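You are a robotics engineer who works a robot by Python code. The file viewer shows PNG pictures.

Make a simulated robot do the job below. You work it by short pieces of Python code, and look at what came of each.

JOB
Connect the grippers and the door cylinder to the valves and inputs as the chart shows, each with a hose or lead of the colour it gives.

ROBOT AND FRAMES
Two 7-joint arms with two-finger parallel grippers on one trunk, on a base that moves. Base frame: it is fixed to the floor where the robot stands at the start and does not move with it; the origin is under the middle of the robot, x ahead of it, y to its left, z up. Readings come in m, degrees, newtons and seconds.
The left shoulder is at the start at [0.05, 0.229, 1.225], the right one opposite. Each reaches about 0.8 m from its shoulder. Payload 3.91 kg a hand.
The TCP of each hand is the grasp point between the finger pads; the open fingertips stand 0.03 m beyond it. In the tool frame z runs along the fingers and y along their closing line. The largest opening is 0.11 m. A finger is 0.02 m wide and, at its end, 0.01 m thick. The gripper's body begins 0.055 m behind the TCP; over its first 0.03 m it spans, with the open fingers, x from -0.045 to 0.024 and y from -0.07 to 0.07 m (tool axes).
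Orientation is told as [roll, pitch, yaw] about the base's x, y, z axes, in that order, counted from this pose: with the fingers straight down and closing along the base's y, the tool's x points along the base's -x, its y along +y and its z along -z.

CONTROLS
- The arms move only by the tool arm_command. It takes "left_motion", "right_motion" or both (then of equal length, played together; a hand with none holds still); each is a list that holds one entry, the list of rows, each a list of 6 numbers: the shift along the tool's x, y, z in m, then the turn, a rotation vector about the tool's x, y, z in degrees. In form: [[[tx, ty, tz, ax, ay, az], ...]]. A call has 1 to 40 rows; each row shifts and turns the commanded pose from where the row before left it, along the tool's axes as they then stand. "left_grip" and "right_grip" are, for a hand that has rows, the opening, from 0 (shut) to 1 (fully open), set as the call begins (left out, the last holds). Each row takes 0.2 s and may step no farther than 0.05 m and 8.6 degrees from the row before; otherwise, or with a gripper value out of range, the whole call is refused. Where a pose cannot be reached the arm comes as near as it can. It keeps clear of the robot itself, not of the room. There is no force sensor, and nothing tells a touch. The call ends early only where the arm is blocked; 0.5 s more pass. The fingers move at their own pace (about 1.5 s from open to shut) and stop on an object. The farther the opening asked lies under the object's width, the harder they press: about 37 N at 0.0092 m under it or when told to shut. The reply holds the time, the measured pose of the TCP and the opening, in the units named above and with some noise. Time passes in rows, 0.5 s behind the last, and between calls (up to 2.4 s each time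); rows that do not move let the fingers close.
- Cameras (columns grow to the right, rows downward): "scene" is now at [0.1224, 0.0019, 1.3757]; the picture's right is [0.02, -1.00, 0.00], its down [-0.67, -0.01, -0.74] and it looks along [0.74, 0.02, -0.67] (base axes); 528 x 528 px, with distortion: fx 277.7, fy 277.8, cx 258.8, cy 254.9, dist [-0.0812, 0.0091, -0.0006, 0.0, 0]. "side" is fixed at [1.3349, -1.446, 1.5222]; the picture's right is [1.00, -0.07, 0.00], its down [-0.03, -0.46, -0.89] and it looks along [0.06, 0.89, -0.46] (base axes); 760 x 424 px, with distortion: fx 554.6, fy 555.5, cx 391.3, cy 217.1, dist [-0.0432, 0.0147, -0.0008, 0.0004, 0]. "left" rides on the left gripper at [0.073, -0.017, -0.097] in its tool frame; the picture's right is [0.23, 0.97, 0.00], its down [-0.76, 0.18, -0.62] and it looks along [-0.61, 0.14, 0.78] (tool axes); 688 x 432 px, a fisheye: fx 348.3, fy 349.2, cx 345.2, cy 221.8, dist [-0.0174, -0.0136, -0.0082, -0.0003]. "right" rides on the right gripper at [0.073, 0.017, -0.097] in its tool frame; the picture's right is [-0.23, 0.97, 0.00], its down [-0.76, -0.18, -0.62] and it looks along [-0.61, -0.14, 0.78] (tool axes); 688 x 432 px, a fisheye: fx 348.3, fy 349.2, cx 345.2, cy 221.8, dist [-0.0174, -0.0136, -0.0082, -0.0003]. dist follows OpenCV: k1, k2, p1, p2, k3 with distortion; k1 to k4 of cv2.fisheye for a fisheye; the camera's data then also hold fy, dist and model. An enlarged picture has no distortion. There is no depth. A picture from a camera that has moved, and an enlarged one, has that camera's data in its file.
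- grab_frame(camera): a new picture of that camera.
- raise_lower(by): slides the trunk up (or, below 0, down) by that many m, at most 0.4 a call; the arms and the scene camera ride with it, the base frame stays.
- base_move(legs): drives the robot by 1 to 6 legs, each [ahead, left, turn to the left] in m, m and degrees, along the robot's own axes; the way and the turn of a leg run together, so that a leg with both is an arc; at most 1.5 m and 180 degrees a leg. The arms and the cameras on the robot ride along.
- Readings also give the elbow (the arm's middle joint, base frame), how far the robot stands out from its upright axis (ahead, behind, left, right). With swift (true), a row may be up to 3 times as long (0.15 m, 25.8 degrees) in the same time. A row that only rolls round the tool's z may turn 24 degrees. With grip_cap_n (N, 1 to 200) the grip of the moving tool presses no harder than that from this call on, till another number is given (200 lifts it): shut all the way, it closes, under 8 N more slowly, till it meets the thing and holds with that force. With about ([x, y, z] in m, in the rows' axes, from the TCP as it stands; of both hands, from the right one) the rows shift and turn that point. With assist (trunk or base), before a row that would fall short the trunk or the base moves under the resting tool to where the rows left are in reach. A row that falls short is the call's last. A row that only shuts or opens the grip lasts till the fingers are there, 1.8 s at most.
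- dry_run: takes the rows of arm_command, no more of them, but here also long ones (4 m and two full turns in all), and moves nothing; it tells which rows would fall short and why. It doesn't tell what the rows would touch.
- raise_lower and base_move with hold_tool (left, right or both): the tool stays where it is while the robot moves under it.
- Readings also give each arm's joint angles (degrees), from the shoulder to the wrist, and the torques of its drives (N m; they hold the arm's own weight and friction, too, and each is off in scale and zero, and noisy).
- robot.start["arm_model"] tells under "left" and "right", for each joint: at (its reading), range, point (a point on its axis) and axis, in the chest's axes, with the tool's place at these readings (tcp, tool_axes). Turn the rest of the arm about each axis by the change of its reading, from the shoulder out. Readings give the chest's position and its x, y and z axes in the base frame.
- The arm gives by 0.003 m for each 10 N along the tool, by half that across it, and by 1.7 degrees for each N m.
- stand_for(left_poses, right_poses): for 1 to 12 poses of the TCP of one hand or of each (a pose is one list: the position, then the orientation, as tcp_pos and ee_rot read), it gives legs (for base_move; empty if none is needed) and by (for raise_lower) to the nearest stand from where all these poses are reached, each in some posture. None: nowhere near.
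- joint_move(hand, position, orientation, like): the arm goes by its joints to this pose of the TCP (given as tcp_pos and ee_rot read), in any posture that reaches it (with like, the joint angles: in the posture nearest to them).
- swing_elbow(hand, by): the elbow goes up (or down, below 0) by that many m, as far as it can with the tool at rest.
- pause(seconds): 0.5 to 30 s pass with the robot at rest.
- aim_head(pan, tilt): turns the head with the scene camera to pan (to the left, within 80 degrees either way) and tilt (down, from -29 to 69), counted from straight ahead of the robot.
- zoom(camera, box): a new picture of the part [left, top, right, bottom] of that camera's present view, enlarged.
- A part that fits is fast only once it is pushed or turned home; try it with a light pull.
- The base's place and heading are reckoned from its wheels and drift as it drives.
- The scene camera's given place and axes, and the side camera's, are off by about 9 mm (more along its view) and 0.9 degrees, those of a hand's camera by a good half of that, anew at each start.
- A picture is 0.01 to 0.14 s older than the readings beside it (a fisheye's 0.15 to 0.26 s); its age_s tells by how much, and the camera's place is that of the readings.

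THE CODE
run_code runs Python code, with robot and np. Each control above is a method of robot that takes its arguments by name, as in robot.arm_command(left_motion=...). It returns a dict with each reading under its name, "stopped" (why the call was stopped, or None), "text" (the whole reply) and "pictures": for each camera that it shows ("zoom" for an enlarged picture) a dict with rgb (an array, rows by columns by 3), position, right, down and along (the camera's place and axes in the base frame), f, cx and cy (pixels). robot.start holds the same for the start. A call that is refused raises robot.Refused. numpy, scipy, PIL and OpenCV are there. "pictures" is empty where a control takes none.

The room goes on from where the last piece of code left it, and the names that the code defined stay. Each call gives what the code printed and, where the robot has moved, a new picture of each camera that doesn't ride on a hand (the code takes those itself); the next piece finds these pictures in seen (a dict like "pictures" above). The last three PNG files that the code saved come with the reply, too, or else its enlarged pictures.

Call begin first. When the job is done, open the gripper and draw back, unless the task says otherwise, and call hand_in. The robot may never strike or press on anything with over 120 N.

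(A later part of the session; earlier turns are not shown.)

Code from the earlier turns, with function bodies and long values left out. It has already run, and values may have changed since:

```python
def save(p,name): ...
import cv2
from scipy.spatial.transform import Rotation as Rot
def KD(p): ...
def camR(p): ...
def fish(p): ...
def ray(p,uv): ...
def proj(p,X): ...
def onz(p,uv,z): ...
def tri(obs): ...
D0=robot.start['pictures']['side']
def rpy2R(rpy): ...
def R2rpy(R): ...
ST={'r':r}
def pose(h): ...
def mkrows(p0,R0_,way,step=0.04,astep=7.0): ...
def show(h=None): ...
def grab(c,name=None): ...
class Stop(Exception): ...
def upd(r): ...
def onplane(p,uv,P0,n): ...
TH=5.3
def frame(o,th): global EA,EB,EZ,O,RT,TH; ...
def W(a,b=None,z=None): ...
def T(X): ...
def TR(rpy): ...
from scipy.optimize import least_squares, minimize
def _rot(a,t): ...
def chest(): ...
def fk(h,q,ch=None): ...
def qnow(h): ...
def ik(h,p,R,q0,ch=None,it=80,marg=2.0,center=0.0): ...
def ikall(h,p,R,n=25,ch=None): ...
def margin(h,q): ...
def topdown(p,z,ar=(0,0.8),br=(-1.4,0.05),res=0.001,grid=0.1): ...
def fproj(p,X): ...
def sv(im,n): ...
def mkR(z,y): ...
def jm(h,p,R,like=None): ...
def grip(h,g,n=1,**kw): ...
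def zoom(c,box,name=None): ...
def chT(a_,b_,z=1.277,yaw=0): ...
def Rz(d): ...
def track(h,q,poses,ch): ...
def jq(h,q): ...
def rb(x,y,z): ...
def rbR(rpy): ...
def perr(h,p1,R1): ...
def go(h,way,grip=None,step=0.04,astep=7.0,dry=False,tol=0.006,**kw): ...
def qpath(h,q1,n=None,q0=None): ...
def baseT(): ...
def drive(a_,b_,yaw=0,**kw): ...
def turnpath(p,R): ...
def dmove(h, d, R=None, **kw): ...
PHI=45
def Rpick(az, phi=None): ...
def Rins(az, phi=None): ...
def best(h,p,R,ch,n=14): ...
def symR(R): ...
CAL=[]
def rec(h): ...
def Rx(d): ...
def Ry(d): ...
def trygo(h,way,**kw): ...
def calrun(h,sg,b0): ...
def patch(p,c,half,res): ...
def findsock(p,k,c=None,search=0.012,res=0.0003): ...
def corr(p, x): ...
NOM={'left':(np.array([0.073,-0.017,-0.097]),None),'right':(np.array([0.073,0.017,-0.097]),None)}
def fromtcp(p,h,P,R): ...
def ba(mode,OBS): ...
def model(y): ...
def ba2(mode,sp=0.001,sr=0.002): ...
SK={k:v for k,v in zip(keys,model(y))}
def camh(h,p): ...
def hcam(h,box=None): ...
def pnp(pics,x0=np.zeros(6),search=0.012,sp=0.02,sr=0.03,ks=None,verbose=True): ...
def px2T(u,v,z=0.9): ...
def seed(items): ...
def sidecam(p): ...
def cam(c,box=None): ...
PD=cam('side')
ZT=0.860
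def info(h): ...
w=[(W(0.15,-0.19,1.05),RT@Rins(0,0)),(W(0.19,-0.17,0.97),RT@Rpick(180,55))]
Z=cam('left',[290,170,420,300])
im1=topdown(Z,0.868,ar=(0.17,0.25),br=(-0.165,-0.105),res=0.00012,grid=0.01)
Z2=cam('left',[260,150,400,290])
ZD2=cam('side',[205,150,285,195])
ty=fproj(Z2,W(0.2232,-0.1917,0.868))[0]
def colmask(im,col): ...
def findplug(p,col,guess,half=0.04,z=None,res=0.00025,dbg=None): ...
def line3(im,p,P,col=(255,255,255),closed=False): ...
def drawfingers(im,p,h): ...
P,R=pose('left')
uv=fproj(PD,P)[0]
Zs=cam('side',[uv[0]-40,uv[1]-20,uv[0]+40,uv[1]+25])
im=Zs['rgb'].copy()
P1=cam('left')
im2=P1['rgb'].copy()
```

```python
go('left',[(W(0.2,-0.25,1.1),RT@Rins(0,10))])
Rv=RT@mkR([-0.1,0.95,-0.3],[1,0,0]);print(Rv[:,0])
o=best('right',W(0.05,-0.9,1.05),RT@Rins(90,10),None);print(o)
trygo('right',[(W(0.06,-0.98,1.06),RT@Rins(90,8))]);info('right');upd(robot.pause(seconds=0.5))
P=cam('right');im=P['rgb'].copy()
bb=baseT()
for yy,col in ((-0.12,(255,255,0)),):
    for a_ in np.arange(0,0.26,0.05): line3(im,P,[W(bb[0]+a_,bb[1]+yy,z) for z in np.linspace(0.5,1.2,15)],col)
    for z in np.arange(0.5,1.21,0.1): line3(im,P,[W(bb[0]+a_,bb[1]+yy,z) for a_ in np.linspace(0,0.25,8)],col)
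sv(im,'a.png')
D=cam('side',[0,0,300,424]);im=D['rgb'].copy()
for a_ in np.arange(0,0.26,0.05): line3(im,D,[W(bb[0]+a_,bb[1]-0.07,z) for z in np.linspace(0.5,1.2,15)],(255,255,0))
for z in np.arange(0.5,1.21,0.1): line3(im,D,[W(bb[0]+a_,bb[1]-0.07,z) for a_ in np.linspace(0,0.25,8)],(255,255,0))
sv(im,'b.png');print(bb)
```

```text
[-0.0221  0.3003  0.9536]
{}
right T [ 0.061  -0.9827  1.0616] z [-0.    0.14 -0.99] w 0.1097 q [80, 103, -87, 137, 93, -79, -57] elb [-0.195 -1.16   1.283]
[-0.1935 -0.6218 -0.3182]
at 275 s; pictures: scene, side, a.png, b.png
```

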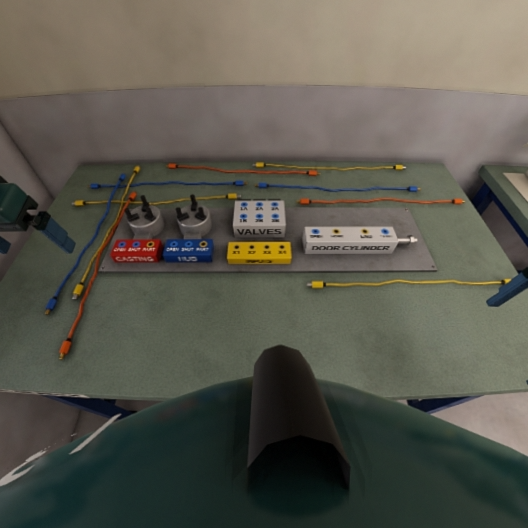

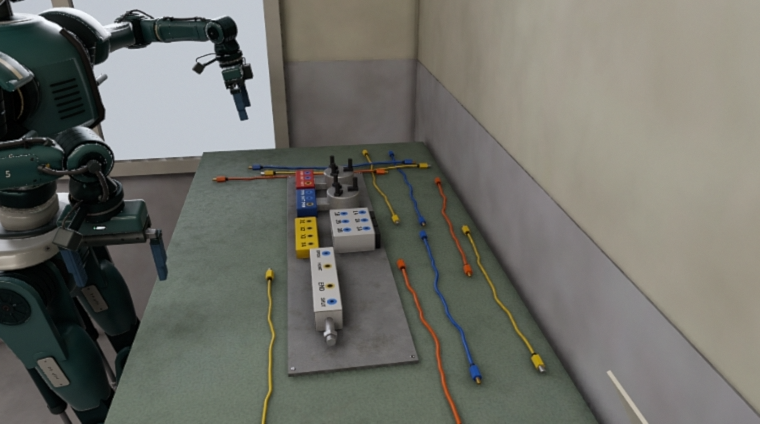

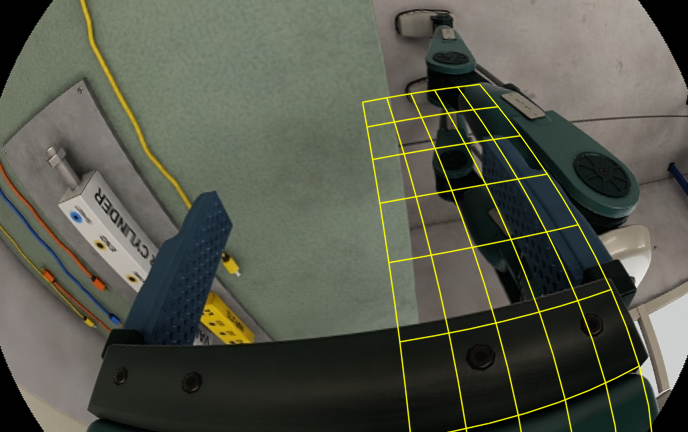

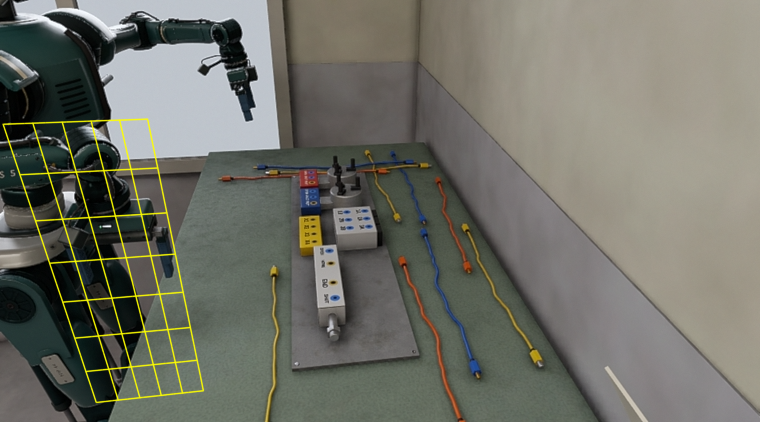

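```python
def shiftframe(d):
    # the panel is seen moved by d=(da,db,dyaw) about its middle, in the present frame
    c=np.array([0.4,-0.6,0]);cw=W(c+[d[0],d[1],0]);frame((0,0),TH+d[2]);frame(cw-W(c),TH)
def fit2d(pairs):
    c=np.array([0.4,-0.6]);A=np.array([SK[k][:2] for k,X in pairs])-c;B=np.array([X[:2] for k,X in pairs])-c
    def f(d):
        cs,sn=np.cos(np.radians(d[2])),np.sin(np.radians(d[2]));return np.r_[((A@np.array([[cs,sn],[-sn,cs]])+d[:2]-B)/0.0003).ravel(),d[2]/2]
    s=least_squares(f,np.r_[np.median(B-A,0),0],loss='cauchy',x_scale=[0.001,0.001,0.1]);e=np.linalg.norm(s.fun[:-1].reshape(-1,2),axis=1)*0.0003
    return s.x,e
REF={}
def scenebox(X,pad=25):
    p=cam('scene');uv=fproj(p,W(np.array(X)));lo=np.clip(uv.min(0)-pad,0,527);hi=np.clip(uv.max(0)+pad,0,527);return [lo[0],lo[1],hi[0],hi[1]]
def aimat(X):
    c,C=chest();d=C.T@(W(X)-c-[0,0,0.15]);d[0]-=0.1
    upd(robot.aim_head(pan=float(np.clip(np.degrees(np.arctan2(d[1],d[0])),-75,75)),tilt=float(np.clip(np.degrees(np.arctan2(-d[2],np.hypot(d[0],d[1]))),10,60))))
def coarse(p,rng_=0.07):
    # match the coloured blocks of the panel by sliding a drawn model over the top-down view
    res=0.002;ar=(0.25,0.6);br=(-1.05,-0.15);im=topdown(p,0.897,ar=ar,br=br,res=res,grid=0).astype(np.float32)
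    hsv=cv2.cvtColor(im.astype(np.uint8),cv2.COLOR_RGB2HSV);H,S,V=[hsv[...,i].astype(int) for i in range(3)]
    ms=[((H<4)|(H>172))&(S>150)&(V>70),(H>100)&(H<120)&(S>160)&(V>70),(H>=20)&(H<33)&(S>170)&(V>110)]
    rects=[(0.324,0.374,-0.257,-0.371),(0.324,0.374,-0.388,-0.501),(0.32,0.369,-0.540,-0.687)]
    best=(-1e9,)
    for yaw in np.arange(-4,4.1,0.5):
        sc=0;c=np.array([0.4,-0.6]);R2_=Rz(yaw)[:2,:2];n=int(rng_/res)
        for m,(a0,a1,b0,b1) in zip(ms,rects):
            t=np.zeros(m.shape,np.float32)
            for val,e in ((-1,0.008),(1,0)):
                P=(np.array([[a0+(0 if e else 0),b0+e],[a1+e,b0+e],[a1+e,b1-e],[a0,b1-e]])-c)@R2_.T+c
                cv2.fillPoly(t,[np.round(np.c_[(br[1]-P[:,1])/res,(ar[1]-P[:,0])/res]).astype(np.int32)],val)
            sc=sc+cv2.matchTemplate(np.pad(m.astype(np.float32),n),t,cv2.TM_CCORR)
        i,j=np.unravel_index(sc.argmax(),sc.shape)
        if sc[i,j]>best[0]: best=(sc[i,j],-(i-n)*res,-(j-n)*res,yaw)
    return best
def locate(verbose=True,docoarse=True):
    if docoarse:
        p=cam('scene');b=coarse(p)
        if verbose: print('coarse',np.round(b,3))
        if b[0]>700: shiftframe(b[1:])
    for search in (0.012,0.004):
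        pairs=[]
        for ks in (['CO','CS','CP','HO','HS','HP'],['X1','X2','X3','X4','1A','2A','3A','1B','2B','3B'],['DO','DH','DE','DS']):
            bx=scenebox([SK[k] for k in ks],14)
            if bx[2]-bx[0]<20 or bx[3]-bx[1]<20: continue
            p=cam('scene',bx)
            for k in ks:
                o=findsock(p,k,search=search)
                if o is not None: pairs.append((k,o[1]))
        if len(pairs)<3: print('LOCATE: only',len(pairs));return False
        d,e=fit2d(pairs);shiftframe(d)
    if verbose: print('located',len(pairs),'ports, median err',np.median(e).round(5),'base',baseT())
    return True
def Tgrasp(c,az,phi=None,s0=-0.004,clear=0.0015):
    phi=PHI if phi is None else phi;f=np.radians(phi);p=np.array([np.cos(np.radians(az)),np.sin(np.radians(az)),0])
    P=np.array([c[0],c[1],ZT+clear+0.03*np.sin(f)+0.01*np.cos(f)])+p*(s0-0.03*np.cos(f)+0.01*np.sin(f))
    return P,Rpick(az,phi)
P,R=Tgrasp((0.2102,-0.142),178)
for st in [(-0.12,-0.45,1.277,0),(-0.1,-0.4,1.277,0),(-0.12,-0.45,1.2,0),(-0.12,-0.5,1.277,-20)]:
    ch=chT(*st);o=best('left',W(P),RT@R,ch);print(st,[(q.round().astype(int).tolist(),round(margin('left',q)),T(fk('left',q,ch)[2][3]).round(2)) for q in o.values()])
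locate()
```

```text
(-0.12, -0.45, 1.277, 0) [([83, -21, 130, 76, 48, 78, 141], 2, array([ 0.22, -0.32,  1.23])), ([68, 45, -104, 76, 104, -97, 28], 18, array([ 0.15, -0.02,  1.19]))]
(-0.1, -0.4, 1.277, 0) [([65, 43, -100, 83, -77, 97, -142], 18, array([0.17, 0.03, 1.17])), ([62, 43, -96, 83, 101, -98, 38], 17, array([0.16, 0.03, 1.16]))]
(-0.12, -0.45, 1.2, 0) [([76, 51, -102, 86, 108, -104, 34], 11, array([0.13, 0.01, 1.15]))]
(-0.12, -0.5, 1.277, -20) [([64, -6, 108, 89, 75, 87, 115], 17, array([ 0.26, -0.41,  1.13])), ([32, 78, -71, 89, 99, -93, 24], 22, array([ 0.15, -0.04,  1.21]))]
coarse [3665.      -0.002    0.      -1.   ]
located 20 ports, median err 6e-05 base [-0.1933 -0.6217 -0.3086]
at 275 s; pictures: 322_zoom.png, 324_zoom.png, 326_zoom.png
```

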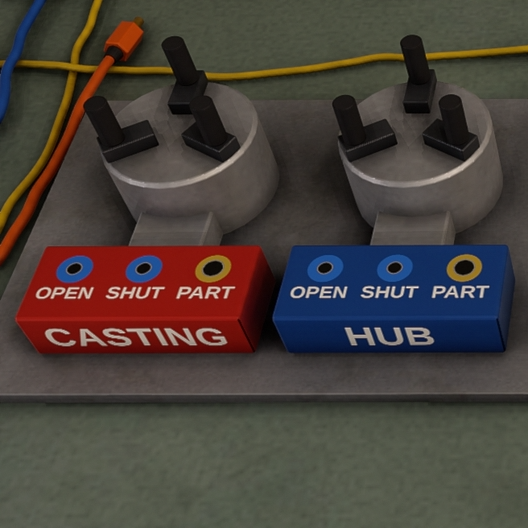

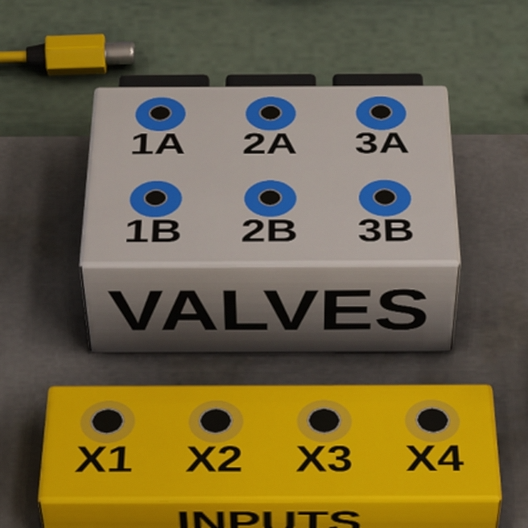

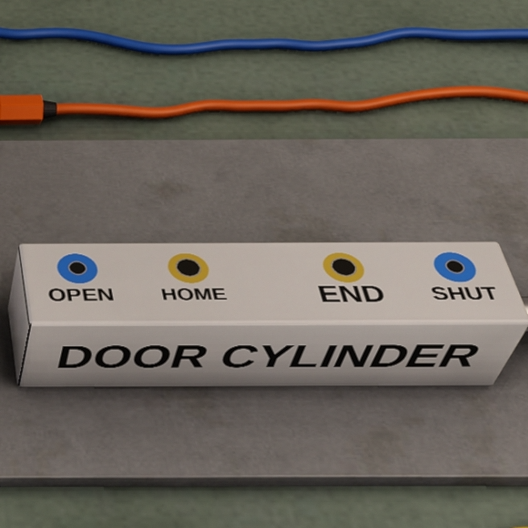

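```python
def quiet(): sv(np.zeros((2,2,3),np.uint8),'q.png')
go('right',[(W(0.2,-0.95,1.15),RT@Rins(30,20))]);go('left',[(W(0.2,-0.3,1.15),RT@Rins(0,20))])
drive(-0.125,-0.45);aimat([0.4,-0.55,0.9]);locate()
def hover(h,c,az,col,phi=None,up=0.06,width=0.036,dbg='a.png',via=None,**kw):
    P,R=Tgrasp(c,az,phi)
    go(h,(via or [])+[(W(P+[0,0,up]),RT@R)],grip=width/0.11,**kw);upd(robot.pause(seconds=0.5))
    p=cam(h);uv=fproj(p,W(c[0],c[1],ZT+0.007))[0]
    Z=cam(h,[uv[0]-90,max(0,uv[1]-90),uv[0]+90,min(431,uv[1]+90)])
    c2,az2,sc=findplug(Z,col,c,half=0.045,dbg=dbg);print('plug',c2,az2,round(sc,2));info(h)
    return c2,az2,sc
c,az,sc=hover('left',(0.2102,-0.142),178,'blue')
```

```text
base [-0.126  -0.455  -0.0086]
coarse [3687.      -0.002    0.004   -1.   ]
located 20 ports, median err 0.00012 base [-0.1268 -0.4566 -0.0223]
plug [ 0.2084 -0.1405  0.867 ] 178.0 1.1
left T [ 0.2277 -0.1433  0.9486] z [-0.71  0.02 -0.71] w 0.0363 q [66, 49, -90, 81, 100, -108, 32] elb [ 0.122 -0.002  1.192]
at 284 s; pictures: scene, side, a.png
```

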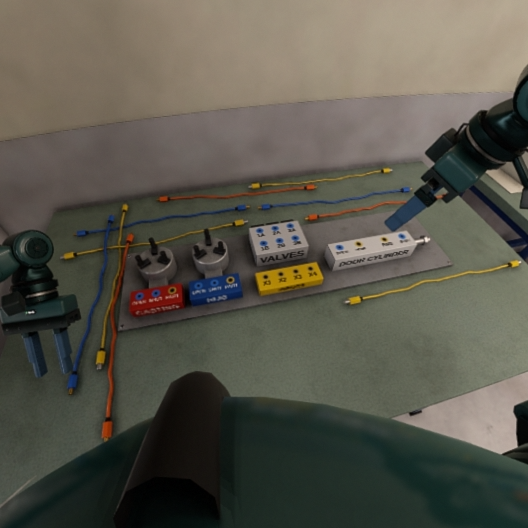

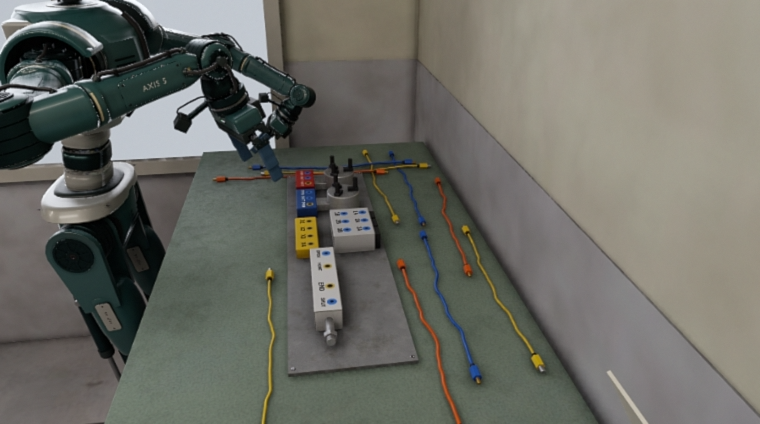

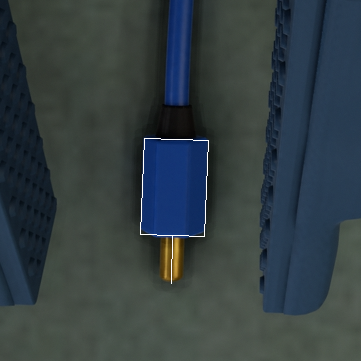

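```python
def handbox(h,X,half=80):
    P,R=pose(h);p=camh(h,CAL[0 if h=='right' else 11]['pic']);uv=fproj(p,X)[0]
    return [max(0,uv[0]-half),max(0,uv[1]-half),min(687,uv[0]+half),min(431,uv[1]+half)]
def sidebox(X,half=22):
    uv=fproj(sidecam(D0),X)[0];return [uv[0]-half*1.8,uv[1]-half,uv[0]+half*1.8,uv[1]+half]
def small(im,h=360): return cv2.resize(np.ascontiguousarray(im),(int(im.shape[1]*h/im.shape[0]),h),interpolation=cv2.INTER_AREA)
P,R=Tgrasp(c,az)
go('left',[(W(P+[0,0,0.012]),RT@R)],step=0.02);go('left',[(W(P),RT@R)],step=0.006);info('left');print(P);upd(robot.pause(seconds=0.5))
Za=cam('left',handbox('left',W(c)));print(findplug(Za,'blue',c))
Sa=cam('side',sidebox(W(c)))
grip('left',0,grip_cap_n=200);upd(robot.pause(seconds=0.5));info('left')
Zb=cam('left',handbox('left',W(c)));Sb=cam('side',sidebox(W(c)))
sv(np.vstack([np.hstack([small(Za['rgb']),small(Sa['rgb'])]),np.hstack([small(Zb['rgb']),small(Sb['rgb'])])]),'a.png')
```

```text
left T [ 0.2273 -0.1413  0.892 ] z [-0.7   0.03 -0.71] w 0.0363 q [61, 45, -91, 74, 96, -103, 27] elb [ 0.127 -0.021  1.168]
[ 0.2266 -0.1411  0.8898]
(array([ 0.2084, -0.1407,  0.867 ]), np.float64(178.0), 1.0214351415634155)
left T [ 0.2275 -0.1411  0.8923] z [-0.7   0.03 -0.71] w 0.0145 q [61, 45, -91, 74, 96, -103, 27] elb [ 0.127 -0.021  1.168]
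at 288 s; pictures: scene, side, a.png
```

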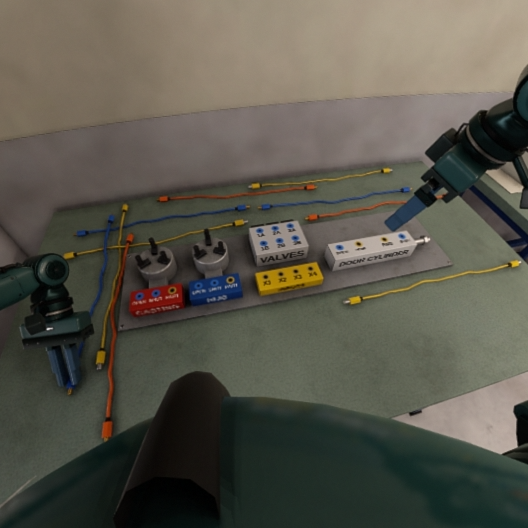

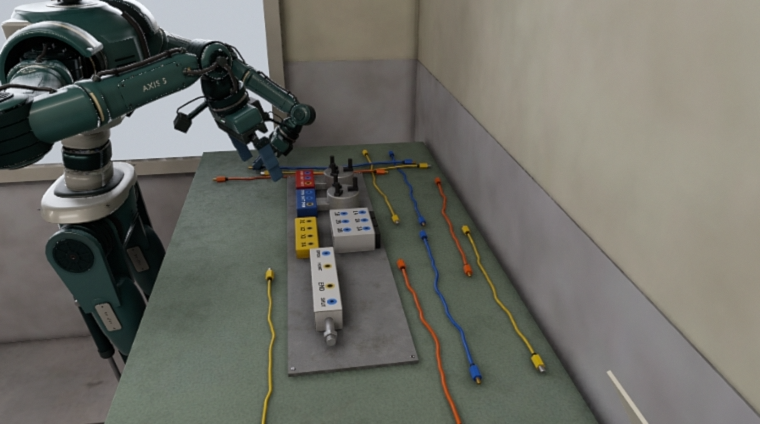

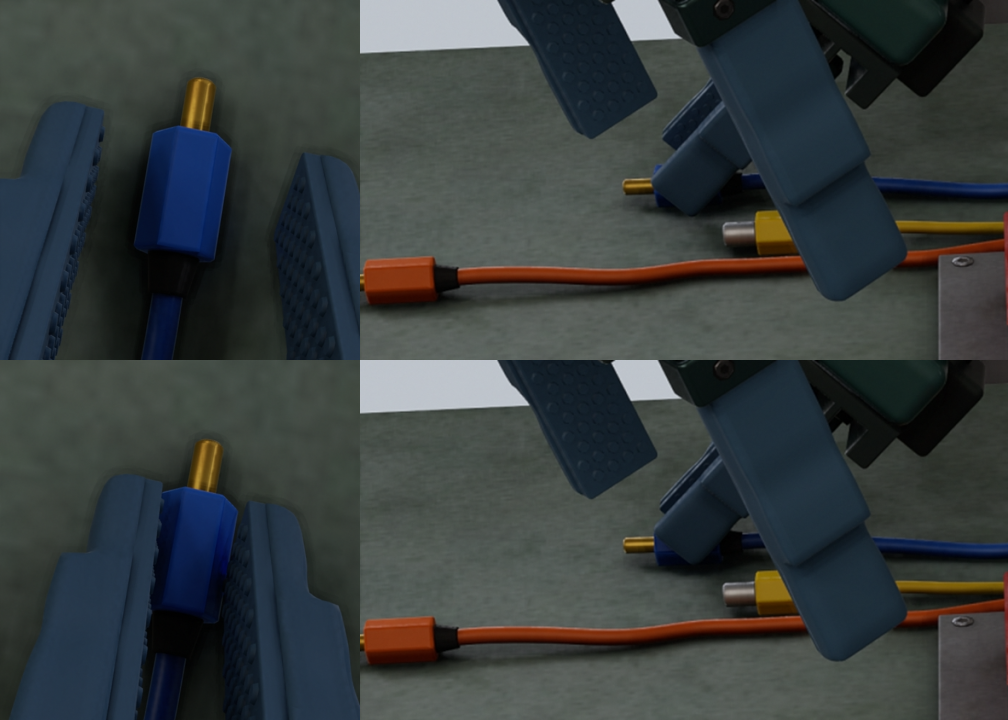

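```python
def poses3(h):
    P,R=pose(h);Pf,Rf=fk(h,qnow(h))[:2];g=grab(h);Rg_=camR(g)@NOM[h][1].T;Pg=g['position']-Rg_@NOM[h][0]
    return T(np.array([P,Pf,Pg]))
print(poses3('left'),ST['r']['left_joint torques'],ST['r']['chest position'])
grip('left',0.3)
for i in range(3):
    r=dmove('left',[0,0,-0.001]);print(poses3('left').round(4).tolist(),r['left_joint torques'],r['chest position'][2])
quiet()
```

```text
[[ 0.2275 -0.1411  0.8923]
 [ 0.2264 -0.1413  0.8922]
 [ 0.2272 -0.142   0.8925]] [13.5, 3.9, 4.23, 1.28, 0.13, -0.67, -0.03] [0.7573, -0.2208, 1.2804]
[[0.2275, -0.1411, 0.8923], [0.2264, -0.1413, 0.8922], [0.2272, -0.1421, 0.8925]] [13.5, 4.42, 4.4, 1.27, 0.15, -0.67, -0.03] 1.2804
[[0.2251, -0.142, 0.8909], [0.2267, -0.1408, 0.891], [0.2279, -0.1413, 0.8915]] [13.06, 3.76, 4.2, 0.97, 0.09, -0.6, -0.07] 1.2804
[[0.2259, -0.1415, 0.8903], [0.2268, -0.141, 0.89], [0.227, -0.1425, 0.8907]] [13.21, 3.75, 4.18, 1.0, 0.11, -0.61, -0.04] 1.2804
at 290 s; pictures: scene, side
```

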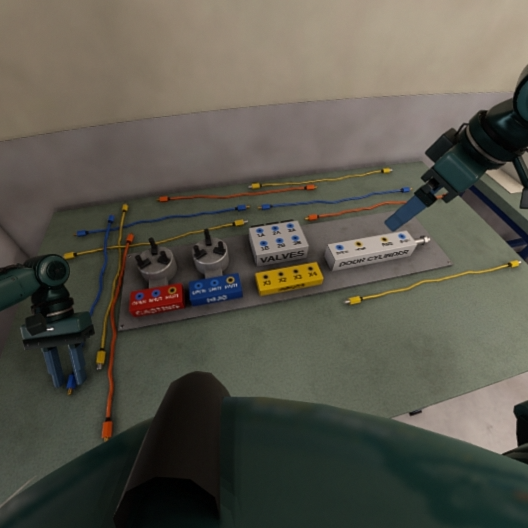

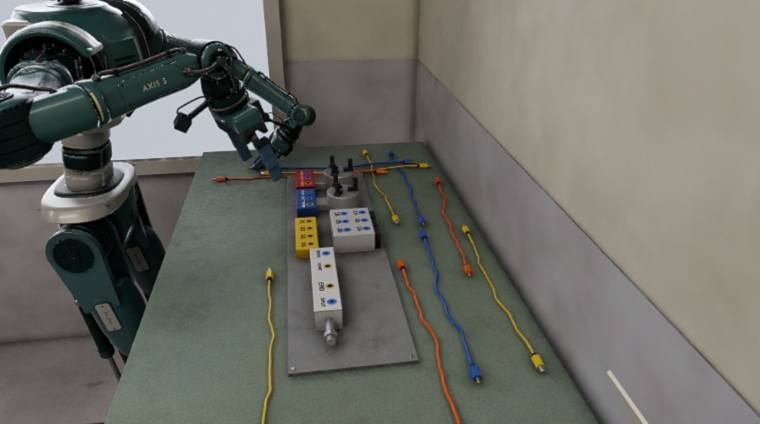

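```python
for h in ('left','right'):
    ds=[d for d in CAL if d['h']==h]
    e=np.array([fk(h,d['q'],d['ch'])[0]-d['tcp'][0] for d in ds]);g=np.array([d['pic']['position']-camR(d['pic'])@NOM[h][1].T@NOM[h][0]-d['tcp'][0] for d in ds])
    er=np.array([np.degrees(Rot.from_matrix(fk(h,d['q'],d['ch'])[1]@d['tcp'][1].T).as_rotvec()) for d in ds])
    print(h,'fk-read',e.mean(0),e.std(0),'giv-read',g.std(0),'fk-giv',(e-g).std(0),'rot',er.mean(0),er.std(0))
def rawpose(h):
    r=ST['r']; return np.array(r[h+'_tcp_pos'],float),rpy2R(r[h+'_ee_rot'])
def pose(h):
    P,R=rawpose(h);Pf,Rf=fk(h,qnow(h))[:2]
    if np.linalg.norm(P-Pf)>0.005: return P,R
    return 0.4*P+0.6*Pf,R
def settle(h,P,R,tol=0.0007,n=3):
    for i in range(n):
        e=perr(h,P,R)
        if e[0]<tol and e[1]<0.7: break
        go(h,[(P,R)])
    return perr(h,P,R)
Za=cam('left',handbox('left',W(c)));c,az,sc=findplug(Za,'blue',c);print(c,az)
P,R=Tgrasp(c,az,clear=0.001);print(settle('left',W(P),RT@R))
grip('left',0);info('left')
P0,R0w=pose('left')
go('left',[(P0+[0,0,0.15],R0w)],step=0.02);upd(robot.pause(seconds=1))
save(cam('side',[200,60,460,230]),'a.png')
```

```text
left fk-read [-0.0004  0.0003 -0.0007] [0.0008 0.0007 0.0009] giv-read [0.0006 0.0011 0.0009] fk-giv [0.0005 0.0012 0.0007] rot [0.0364 0.0238 0.0493] [0.0803 0.0697 0.0622]
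right fk-read [ 0.     -0.0001 -0.0002] [0.0008 0.0004 0.0005] giv-read [0.0009 0.0007 0.001 ] fk-giv [0.0007 0.0006 0.0008] rot [-0.0051  0.0155  0.0352] [0.0497 0.0431 0.0932]
[ 0.2077 -0.1397  0.867 ] 177.0
(np.float64(0.0013295315527441206), np.float64(0.4795037872471434))
left T [ 0.2253 -0.1404  0.8881] z [-0.71  0.03 -0.7 ] w 0.0147 q [60, 45, -91, 73, 96, -103, 26] elb [ 0.127 -0.023  1.165]
at 296 s; pictures: scene, side, a.png
```

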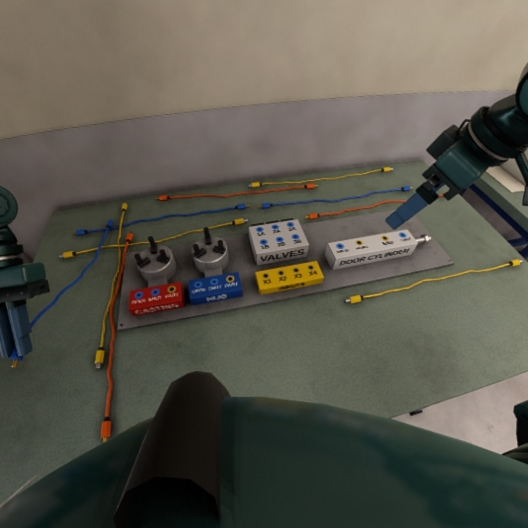

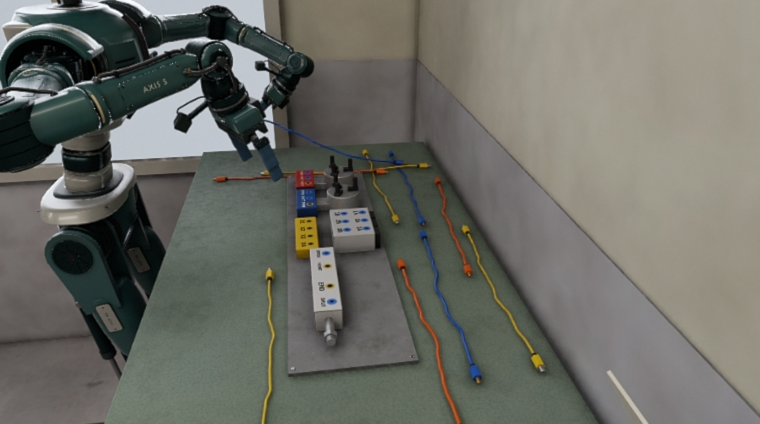

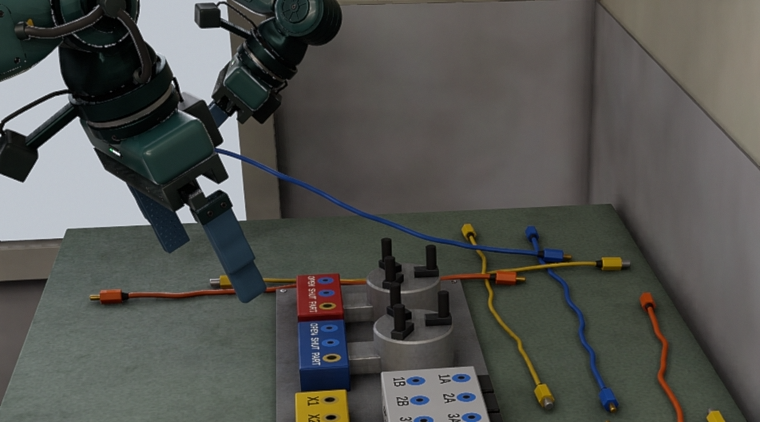

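```python
go('right',[(W(0.1,-0.95,1.2),RT@Rins(30,20))])
go('left',[(W(0.25,-0.14,1.15),RT@Rins(-2,0)),(W(0.27,-0.14,1.2),RT@Rins(-2,45))],step=0.02,astep=5);upd(robot.pause(seconds=1));info('left')
save(cam('side',[180,0,480,200]),'a.png');aimat([0.35,-0.2,1.0])
```

```text
left T [ 0.2693 -0.1405  1.2   ] z [ 0.71 -0.03 -0.71] w 0.0147 q [104, 91, -88, 141, 68, -71, 52] elb [-0.064  0.084  1.277]
at 305 s; pictures: scene, side, a.png
```

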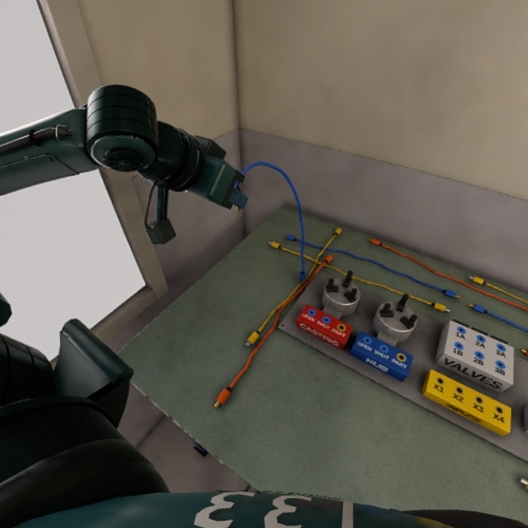

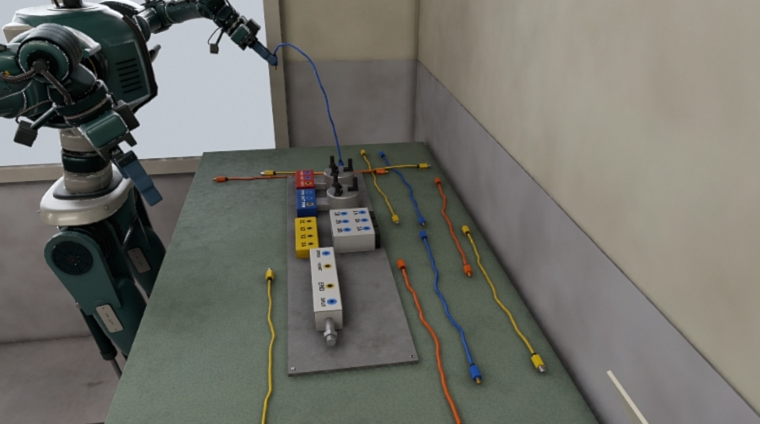

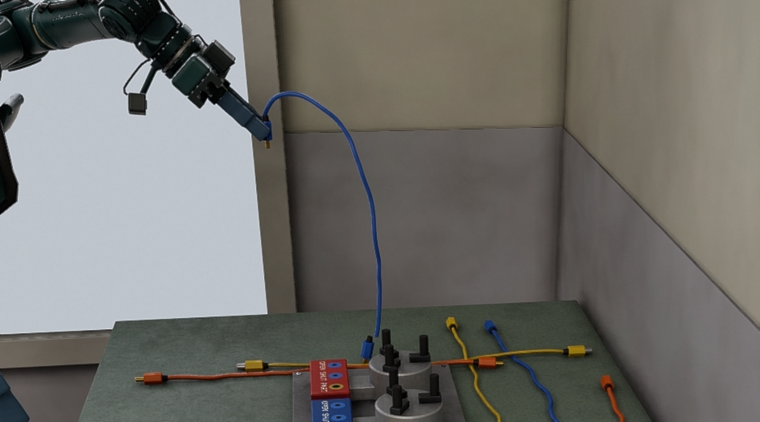

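```python
G={}
def setgrasp(h,c,az,col,P0,R0_):
    d=RT@np.array([np.cos(np.radians(az)),np.sin(np.radians(az)),0]);cc=R0_.T@(W(c)-P0);dd=R0_.T@d;cc[1]=0;dd[1]=0;dd/=np.linalg.norm(dd)
    G[h]=dict(c=cc,d=dd,col=col)
setgrasp('left',c,az,'blue',P0,R0w);print(G)
def circ(c,d,r,n=24):
    u=np.cross(d,[0.3,0.5,0.81]);u/=np.linalg.norm(u);v=np.cross(d,u);t=np.linspace(0,2*np.pi,n,endpoint=False)
    return c+r*(np.outer(np.cos(t),u)+np.outer(np.sin(t),v))
def hull(p,P): return cv2.convexHull(fproj(p,P).astype(np.float32))[:,0]
def drawplug(im,p,c,d,col):
    rp=0.0045 if col=='yellow' else 0.003
    for (s1,r1,s2,r2) in [(0.012,rp,0.024,rp),(-0.012,0.0076,0.012,0.0076),(-0.02,0.0038,-0.012,0.005)]:
        H=hull(p,np.r_[circ(c+s1*d,d,r1),circ(c+s2*d,d,r2)]);cv2.polylines(im,[np.round(H*8).astype(np.int32)],True,(255,255,255),1,cv2.LINE_AA,3)
def held(h):
    P,R=pose(h);return P+R@G[h]['c'],R@G[h]['d']
go('left',[(W(0.33,-0.22,1.30),RT@Rins(-10,45))],step=0.02);info('left')
go('left',[(W(0.26,-0.45,1.30),RT@Rins(-20,45))],step=0.015);upd(robot.pause(seconds=1.5));info('left')
cw,dw=held('left')
Za=cam('left',handbox('left',cw,70));Sa=cam('side',sidebox(cw,20))
ims=[]
for p in (Za,Sa):
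    im=p['rgb'].copy();drawplug(im,p,cw,dw,'blue');ims.append(small(im,420))
sv(np.hstack(ims),'a.png')
```

```text
{'left': {'c': array([-0.0025,  0.    ,  0.0274]), 'd': array([0.7046, 0.    , 0.7096]), 'col': 'blue'}}
left T [ 0.33   -0.2183  1.2994] z [ 0.7  -0.12 -0.71] w 0.0147 q [117, 66, -87, 124, 80, -78, 52] elb [0.051 0.049 1.341]
left T [ 0.2581 -0.4494  1.3001] z [ 0.66 -0.24 -0.71] w 0.0147 q [121, 27, -84, 124, 80, -83, 82] elb [ 0.166 -0.104  1.422]
at 313 s; pictures: scene, side, a.png
```

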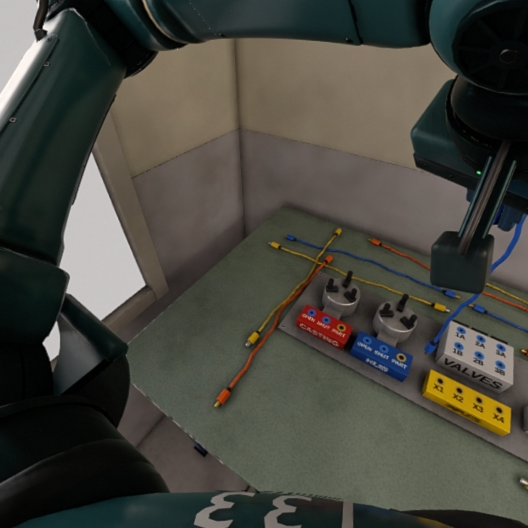

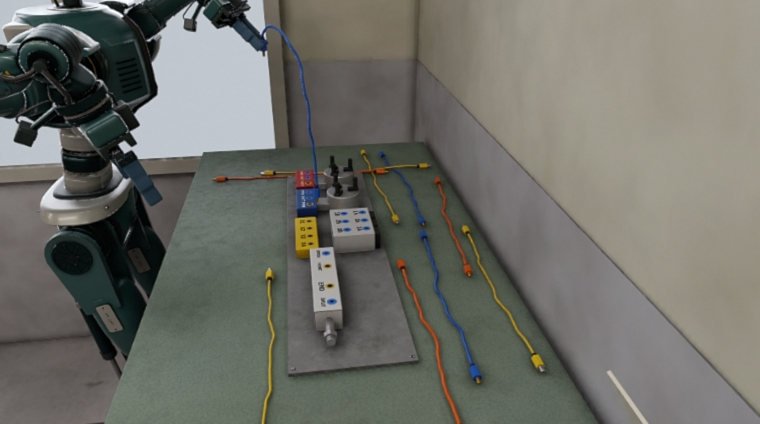

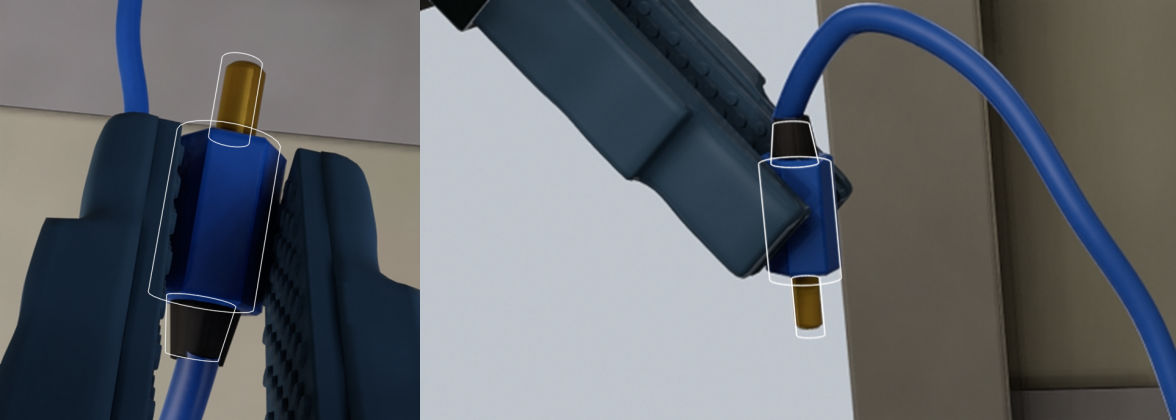

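```python
G['left']['c']-=0.0012*G['left']['d']
def Pins(h,X,az,tilt=None):
    # TCP pose that puts the pin's tip at X (bench frame), plug straight down, hand pointing to az
    d=G[h]['d'];phi=np.degrees(np.arctan2(d[0],d[2]));R=Rins(az,phi)
    dd=R@d;ax=np.cross(dd,-EZ);R=Rot.from_rotvec(ax).as_matrix()@R
    if tilt is not None: R=Rot.from_rotvec(np.radians(tilt)).as_matrix()@R
    return W(np.array(X,float)-R@(G[h]['c']+0.024*d)),RT@R
aimat([0.3,-0.45,0.9])
w=[Pins('left',(0.18,-0.50,1.27),-75)]
trygo('left',w,step=0.012,astep=4);upd(robot.pause(seconds=1));info('left')
trygo('left',[Pins('left',(0.19,-0.48,1.17),-75)],step=0.012);info('left')
```

```text
left T [ 0.1764 -0.48    1.3103] z [ 0.18 -0.68 -0.71] w 0.0147 q [107, 35, -69, 127, 102, -64, 26] elb [ 0.172 -0.063  1.359]
left T [ 0.1832 -0.4601  1.2105] z [ 0.19 -0.68 -0.71] w 0.0147 q [95, 42, -78, 137, 85, -56, 26] elb [ 0.162 -0.032  1.301]
at 321 s; pictures: scene, side
```

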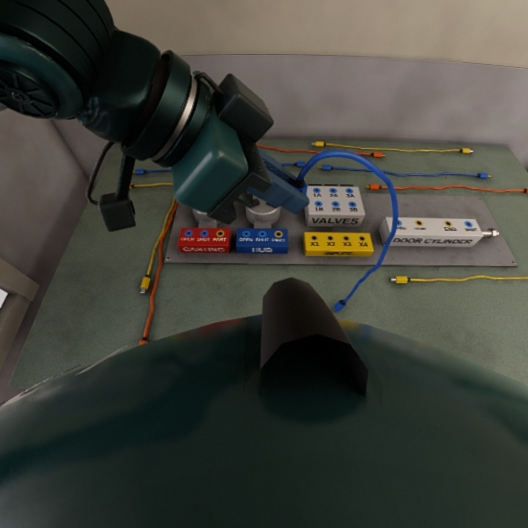

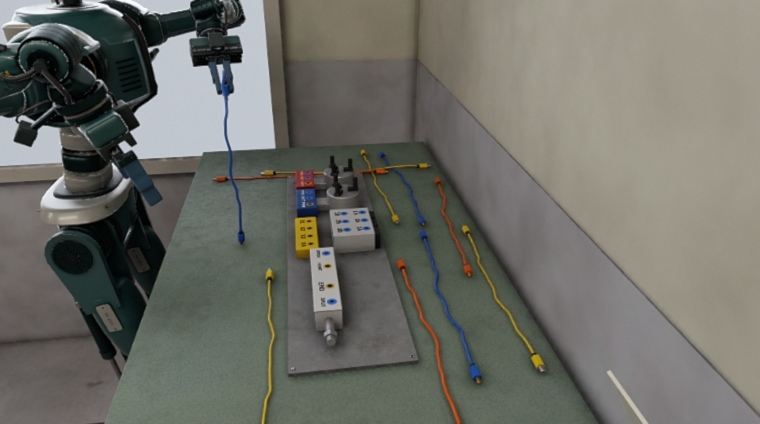

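```python
def predict(h,way):
    p,R=pose(h);q=qnow(h);out=[]
    for p1,R1 in way:
        if R1 is None:R1=R
        rv=Rot.from_matrix(R1@R.T).as_rotvec();n=int(max(np.linalg.norm(p1-p)/0.03,np.linalg.norm(rv)/0.15))+1
        for t in np.linspace(0,1,n+1)[1:]:
            q,e=ik(h,p+(p1-p)*t,Rot.from_rotvec(rv*t).as_matrix()@R,q,it=12);out.append(np.r_[q,e,T(fk(h,q)[2][3])])
        p,R=p1,R1
    return np.array(out)
w=[Pins('left',(0.24,-0.40,1.08),-60),Pins('left',(0.31,-0.31,1.0),-35),Pins('left',SK['CO']+[0,0,0.03],-20)]
pr=predict('left',w);print(pr[::4].round(2))
if pr[:,9].max()<0.09: trygo('left',w,step=0.012,astep=4)
upd(robot.pause(seconds=0.5));info('left')
cw,dw=held('left');Za=cam('left');save(Za,'a.png')
```

```text
[[ 92.85  45.55 -80.26 138.72  81.08 -55.22  27.45   0.     0.15  -0.02   1.29]
 [ 82.37  58.6  -87.17 140.04  64.79 -49.67  28.77   0.     0.1    0.03   1.25]
 [ 71.51  65.08 -89.8  134.97  43.17 -47.45  44.07   0.     0.06   0.05   1.23]
 [ 61.08  60.78 -89.6  123.47  24.96 -48.3   61.     0.     0.07   0.03   1.19]]
left T [ 0.3411 -0.2704  0.9686] z [ 0.66 -0.24 -0.71] w 0.0147 q [59, 59, -89, 120, 22, -49, 64] elb [0.076 0.029 1.184]
at 328 s; pictures: scene, side, a.png
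```

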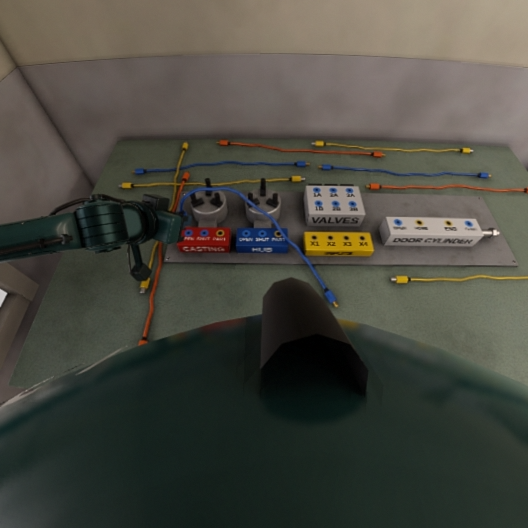

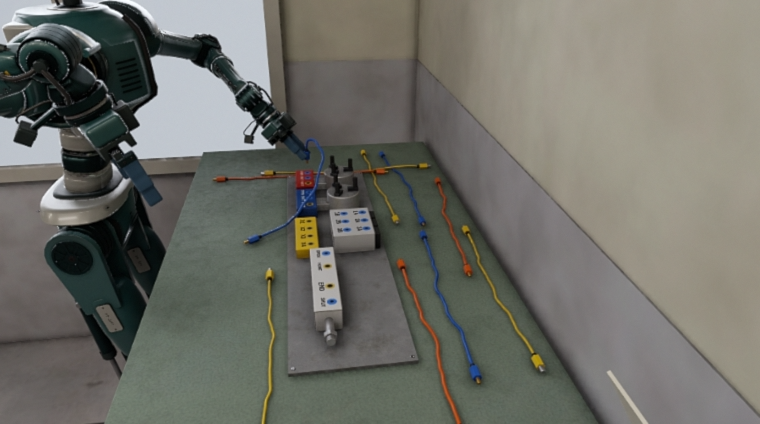

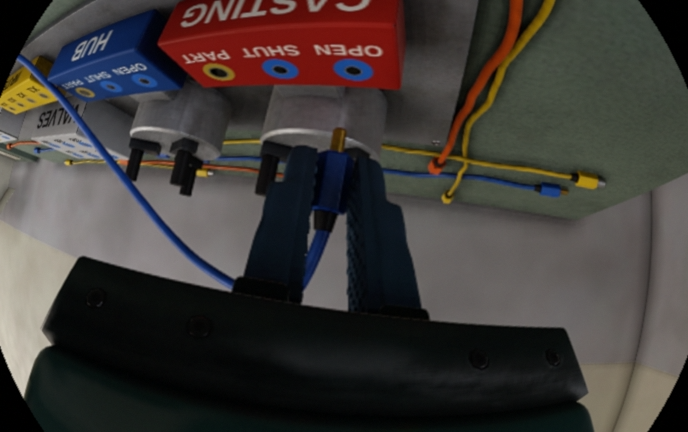

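```python
def samp(p,X):
    uv=fproj(p,X.reshape(-1,3));sh=X.shape[:-1]
    return cv2.remap(np.ascontiguousarray(p['rgb']).astype(np.float32),uv[:,0].reshape(sh).astype(np.float32),uv[:,1].reshape(sh).astype(np.float32),cv2.INTER_LINEAR)
def lateral(p,c,d,s0,s1,r,rng_=0.004):
    # offset of a cylinder of radius r across the view, between s0 and s1 along its axis
    v=c+d*(s0+s1)/2-p['position'];v/=np.linalg.norm(v);t=np.cross(d,v);t/=np.linalg.norm(t)
    dt=0.00005;ts=np.arange(-rng_-r-0.001,rng_+r+0.001,dt);ss=np.linspace(s0,s1,12)
    im=samp(p,c+ss[:,None,None]*d+ts[None,:,None]*t);im=cv2.GaussianBlur(im,(0,0),sigmaX=2.5,sigmaY=0.01)
    ch=np.concatenate([np.log(im+15),2.0*(np.log(im+15)-np.log(im+15).mean(2,keepdims=True))],2)
    g=np.median(np.linalg.norm(np.gradient(ch,axis=1),axis=2),0)
    best=(-1,0,0)
    for n in range(int(round(2*r/dt))-4,int(round(2*r/dt))+5):
        sc=np.sqrt(g[:-n]*g[n:]);i=sc.argmax()
        if sc[i]>best[0]: best=(sc[i],(ts[i]+ts[i+n])/2,n*dt)
    return t,best[1],best[0],v
def axial(p,c,d,s,r,rng_=0.004):
    v=c+d*s-p['position'];v/=np.linalg.norm(v);t=np.cross(d,v);t/=np.linalg.norm(t)
    ss=np.arange(s-rng_,s+rng_,0.00005);ts=np.linspace(-r*0.45,r*0.45,9)
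    im=samp(p,c+ss[None,:,None]*d+ts[:,None,None]*t);im=cv2.GaussianBlur(im,(0,0),sigmaX=3,sigmaY=0.01)
    ch=np.concatenate([np.log(im+15),2.0*(np.log(im+15)-np.log(im+15).mean(2,keepdims=True))],2)
    g=np.median(np.linalg.norm(np.gradient(ch,axis=1),axis=2),0);return ss[g.argmax()]-s,g.max()
def onsock(p,k,search=0.004):
    o=findsock(p,k,search=search)
    if o is None: return p,None
    q=dict(p);q['position']=np.array(p['position'])+RT@(SK[k]-o[1]);return q,SK[k]-o[1]
def turnsock(p,k,search=0.004):
    # turn the camera a hair so that the port is seen where the model has it
    o=findsock(p,k,search=search)
    if o is None: return p,None
    a=ray(p,o[0]);b=W(SK[k])-p['position'];L=np.linalg.norm(b);b/=L
    q=dict(p);q['position']=np.array(p['position'])+(b-a)*L;return q,RT.T@((b-a)*L)
def measure(h,k,views=None,name='a.png',H=400):
    col=G[h]['col'];rp=0.0045 if col=='yellow' else 0.003
    cw,dw=held(h);tip=cw+0.024*dw;mid=(tip+W(SK[k]))/2-0.008*dw
    ps=[]
    for v in (views or [h,'side']):
        if v=='side': p=cam('side',sidebox(mid,20))
        elif v=='scene': 
            p0=cam('scene');uv=fproj(p0,mid)[0];p=cam('scene',[uv[0]-22,uv[1]-22,uv[0]+22,uv[1]+22])
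        else:
            dist=np.linalg.norm(mid-pose(v)[0]-pose(v)[1]@NOM[v][0]);p=cam(v,handbox(v,mid,max(30,350*0.033/dist)))
        p,sh=turnsock(p,k);ps.append(p)
        print(' ',v,'port shift mm',None if sh is None else (sh*1e3).round(1),end=';')
    A=[];bb=[]
    for p in ps:
        t,o,sc,v=lateral(p,cw,dw,0.015,0.021,rp);A.append(t);bb.append(o);print(' lat %.1f (%.3f)'%(o*1e3,sc),end='')
    A=np.array(A+[dw]);dl=np.linalg.lstsq(np.r_[A,0.08*np.eye(3)],np.r_[bb,0,0,0,0],rcond=None)[0]
    c2=cw+dl;p=ps[0];v=tip-p['position'];v/=np.linalg.norm(v);cs=abs(v@dw);ext=0.8*rp*cs/np.sqrt(1-cs*cs)
    ds,sc=axial(p,c2,dw,0.024+ext,rp,0.003);c2=c2+ds*dw
    tip2=T(c2+0.024*dw);err=tip2-SK[k];print('\n  plug shift mm',(RT.T@(c2-cw)*1e3).round(1),'tip - port mm',(err*1e3).round(1),'axis',(RT.T@dw).round(3))
    ims=[]
    for p in ps:
        im=p['rgb'].copy();drawplug(im,p,c2,dw,col);line3(im,p,circ(W(SK[k]),EZ,rp+0.0005),(0,255,0),True)
        if im.shape[1]>im.shape[0]: m=(im.shape[1]-im.shape[0])//2;im=im[:,m:m+im.shape[0]]
        ims.append(small(im,H))
    if name: sv(np.hstack(ims),name)
    return err,c2-cw
go('left',[Pins('left',SK['CO']+[0,0,0.005],-20)],step=0.01);upd(robot.pause(seconds=0.5))
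err,dl=measure('left','CO')
```

```text
left port shift mm [-0.3 -1.9  0.6];  side port shift mm [-0.  -0.  -0.1]; lat 1.1 (0.212) lat 0.5 (0.131)
  plug shift mm [ 0.5 -1.3 -0.5] tip - port mm [-0.3 -0.4  4.3] axis [-0.002 -0.001 -1.   ]
at 330 s; pictures: scene, side, a.png
```

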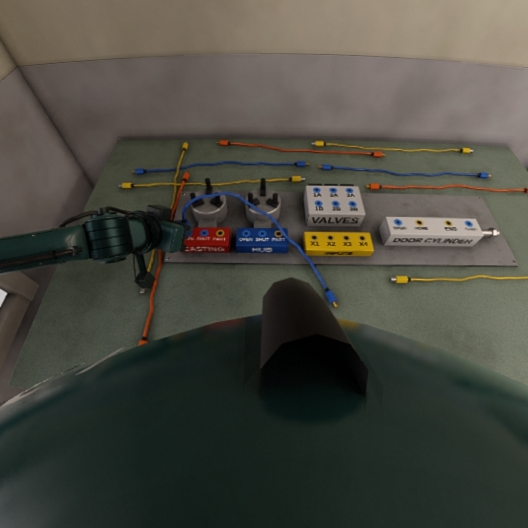

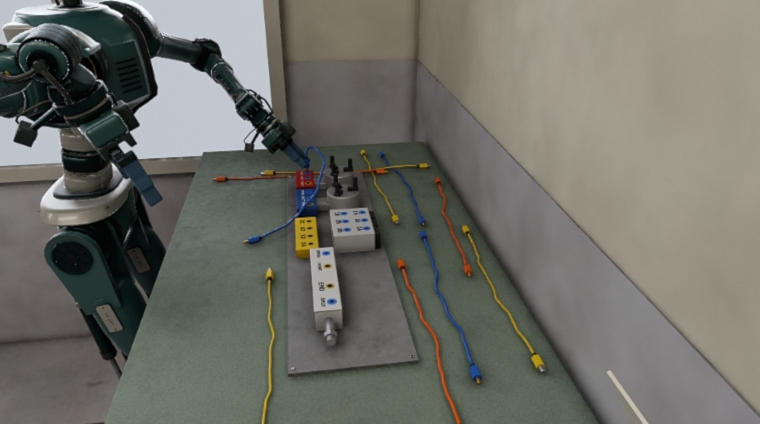

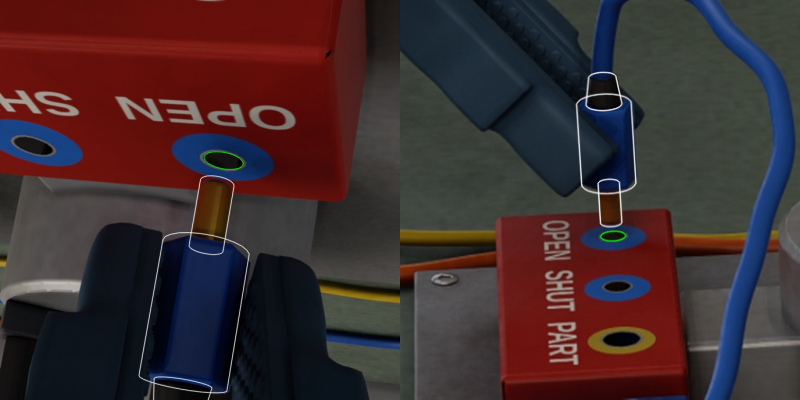

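```python
def tq(h): return np.array(ST['r'][h+'_joint torques'],float)
def force(h,t0):
    # force of the tool on its surroundings (bench frame), from the change of the drive torques
    p,R,pts,axs=fk(h,qnow(h));X=p+R@G[h]['c'] if h in G else p
    J=np.cross(axs,X-pts);w=1/np.array([0.5,0.5,0.35,0.3,0.08,0.08,0.06])
    return RT.T@np.linalg.lstsq(J*w[:,None],(tq(h)-t0)*w,rcond=None)[0]
def push(h,k,dl,steps,t0=None,fmax=25):
    t0=tq(h) if t0 is None else t0;log=[]
    for d in steps:
        dmove(h,RT@np.array(d,float),step=0.002);cw,dw=held(h);e=T(cw+dl+0.024*dw)-SK[k];F=force(h,t0)
        log.append((e,F));print('  tip mm',(e*1e3).round(1),'F',F.round(1))
        if np.linalg.norm(F)>fmax: break
    return log
t0=tq('left')
log=push('left','CO',dl,[(0.0003,0.0004,-0.002)]+[(0,0,-0.002)]*4,t0,fmax=15)
err2,dl2=measure('left','CO')
```

```text
tip mm [ 0.9 -1.2  2.1] F [ 1.  -0.7 -1.4]
  tip mm [ 0.5 -0.6 -1.3] F [ 1.6 -1.  -1.5]
  tip mm [ 0.7 -0.9 -2.5] F [ 1.3 -0.3 -0.3]
  tip mm [ 0.9 -0.5 -2.8] F [ 3.8 -2.  -3. ]
  tip mm [ 0.8 -1.  -3.2] F [ 5.1 -1.8 -4.6]
  left port shift mm None;  side port shift mm None; lat -0.8 (0.218) lat -0.1 (0.075)
  plug shift mm [-0.   0.8 -0.6] tip - port mm [ 0.2  1.1 -3.3] axis [-0.    -0.001 -1.   ]
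at 333 s; pictures: scene, side, a.png
```

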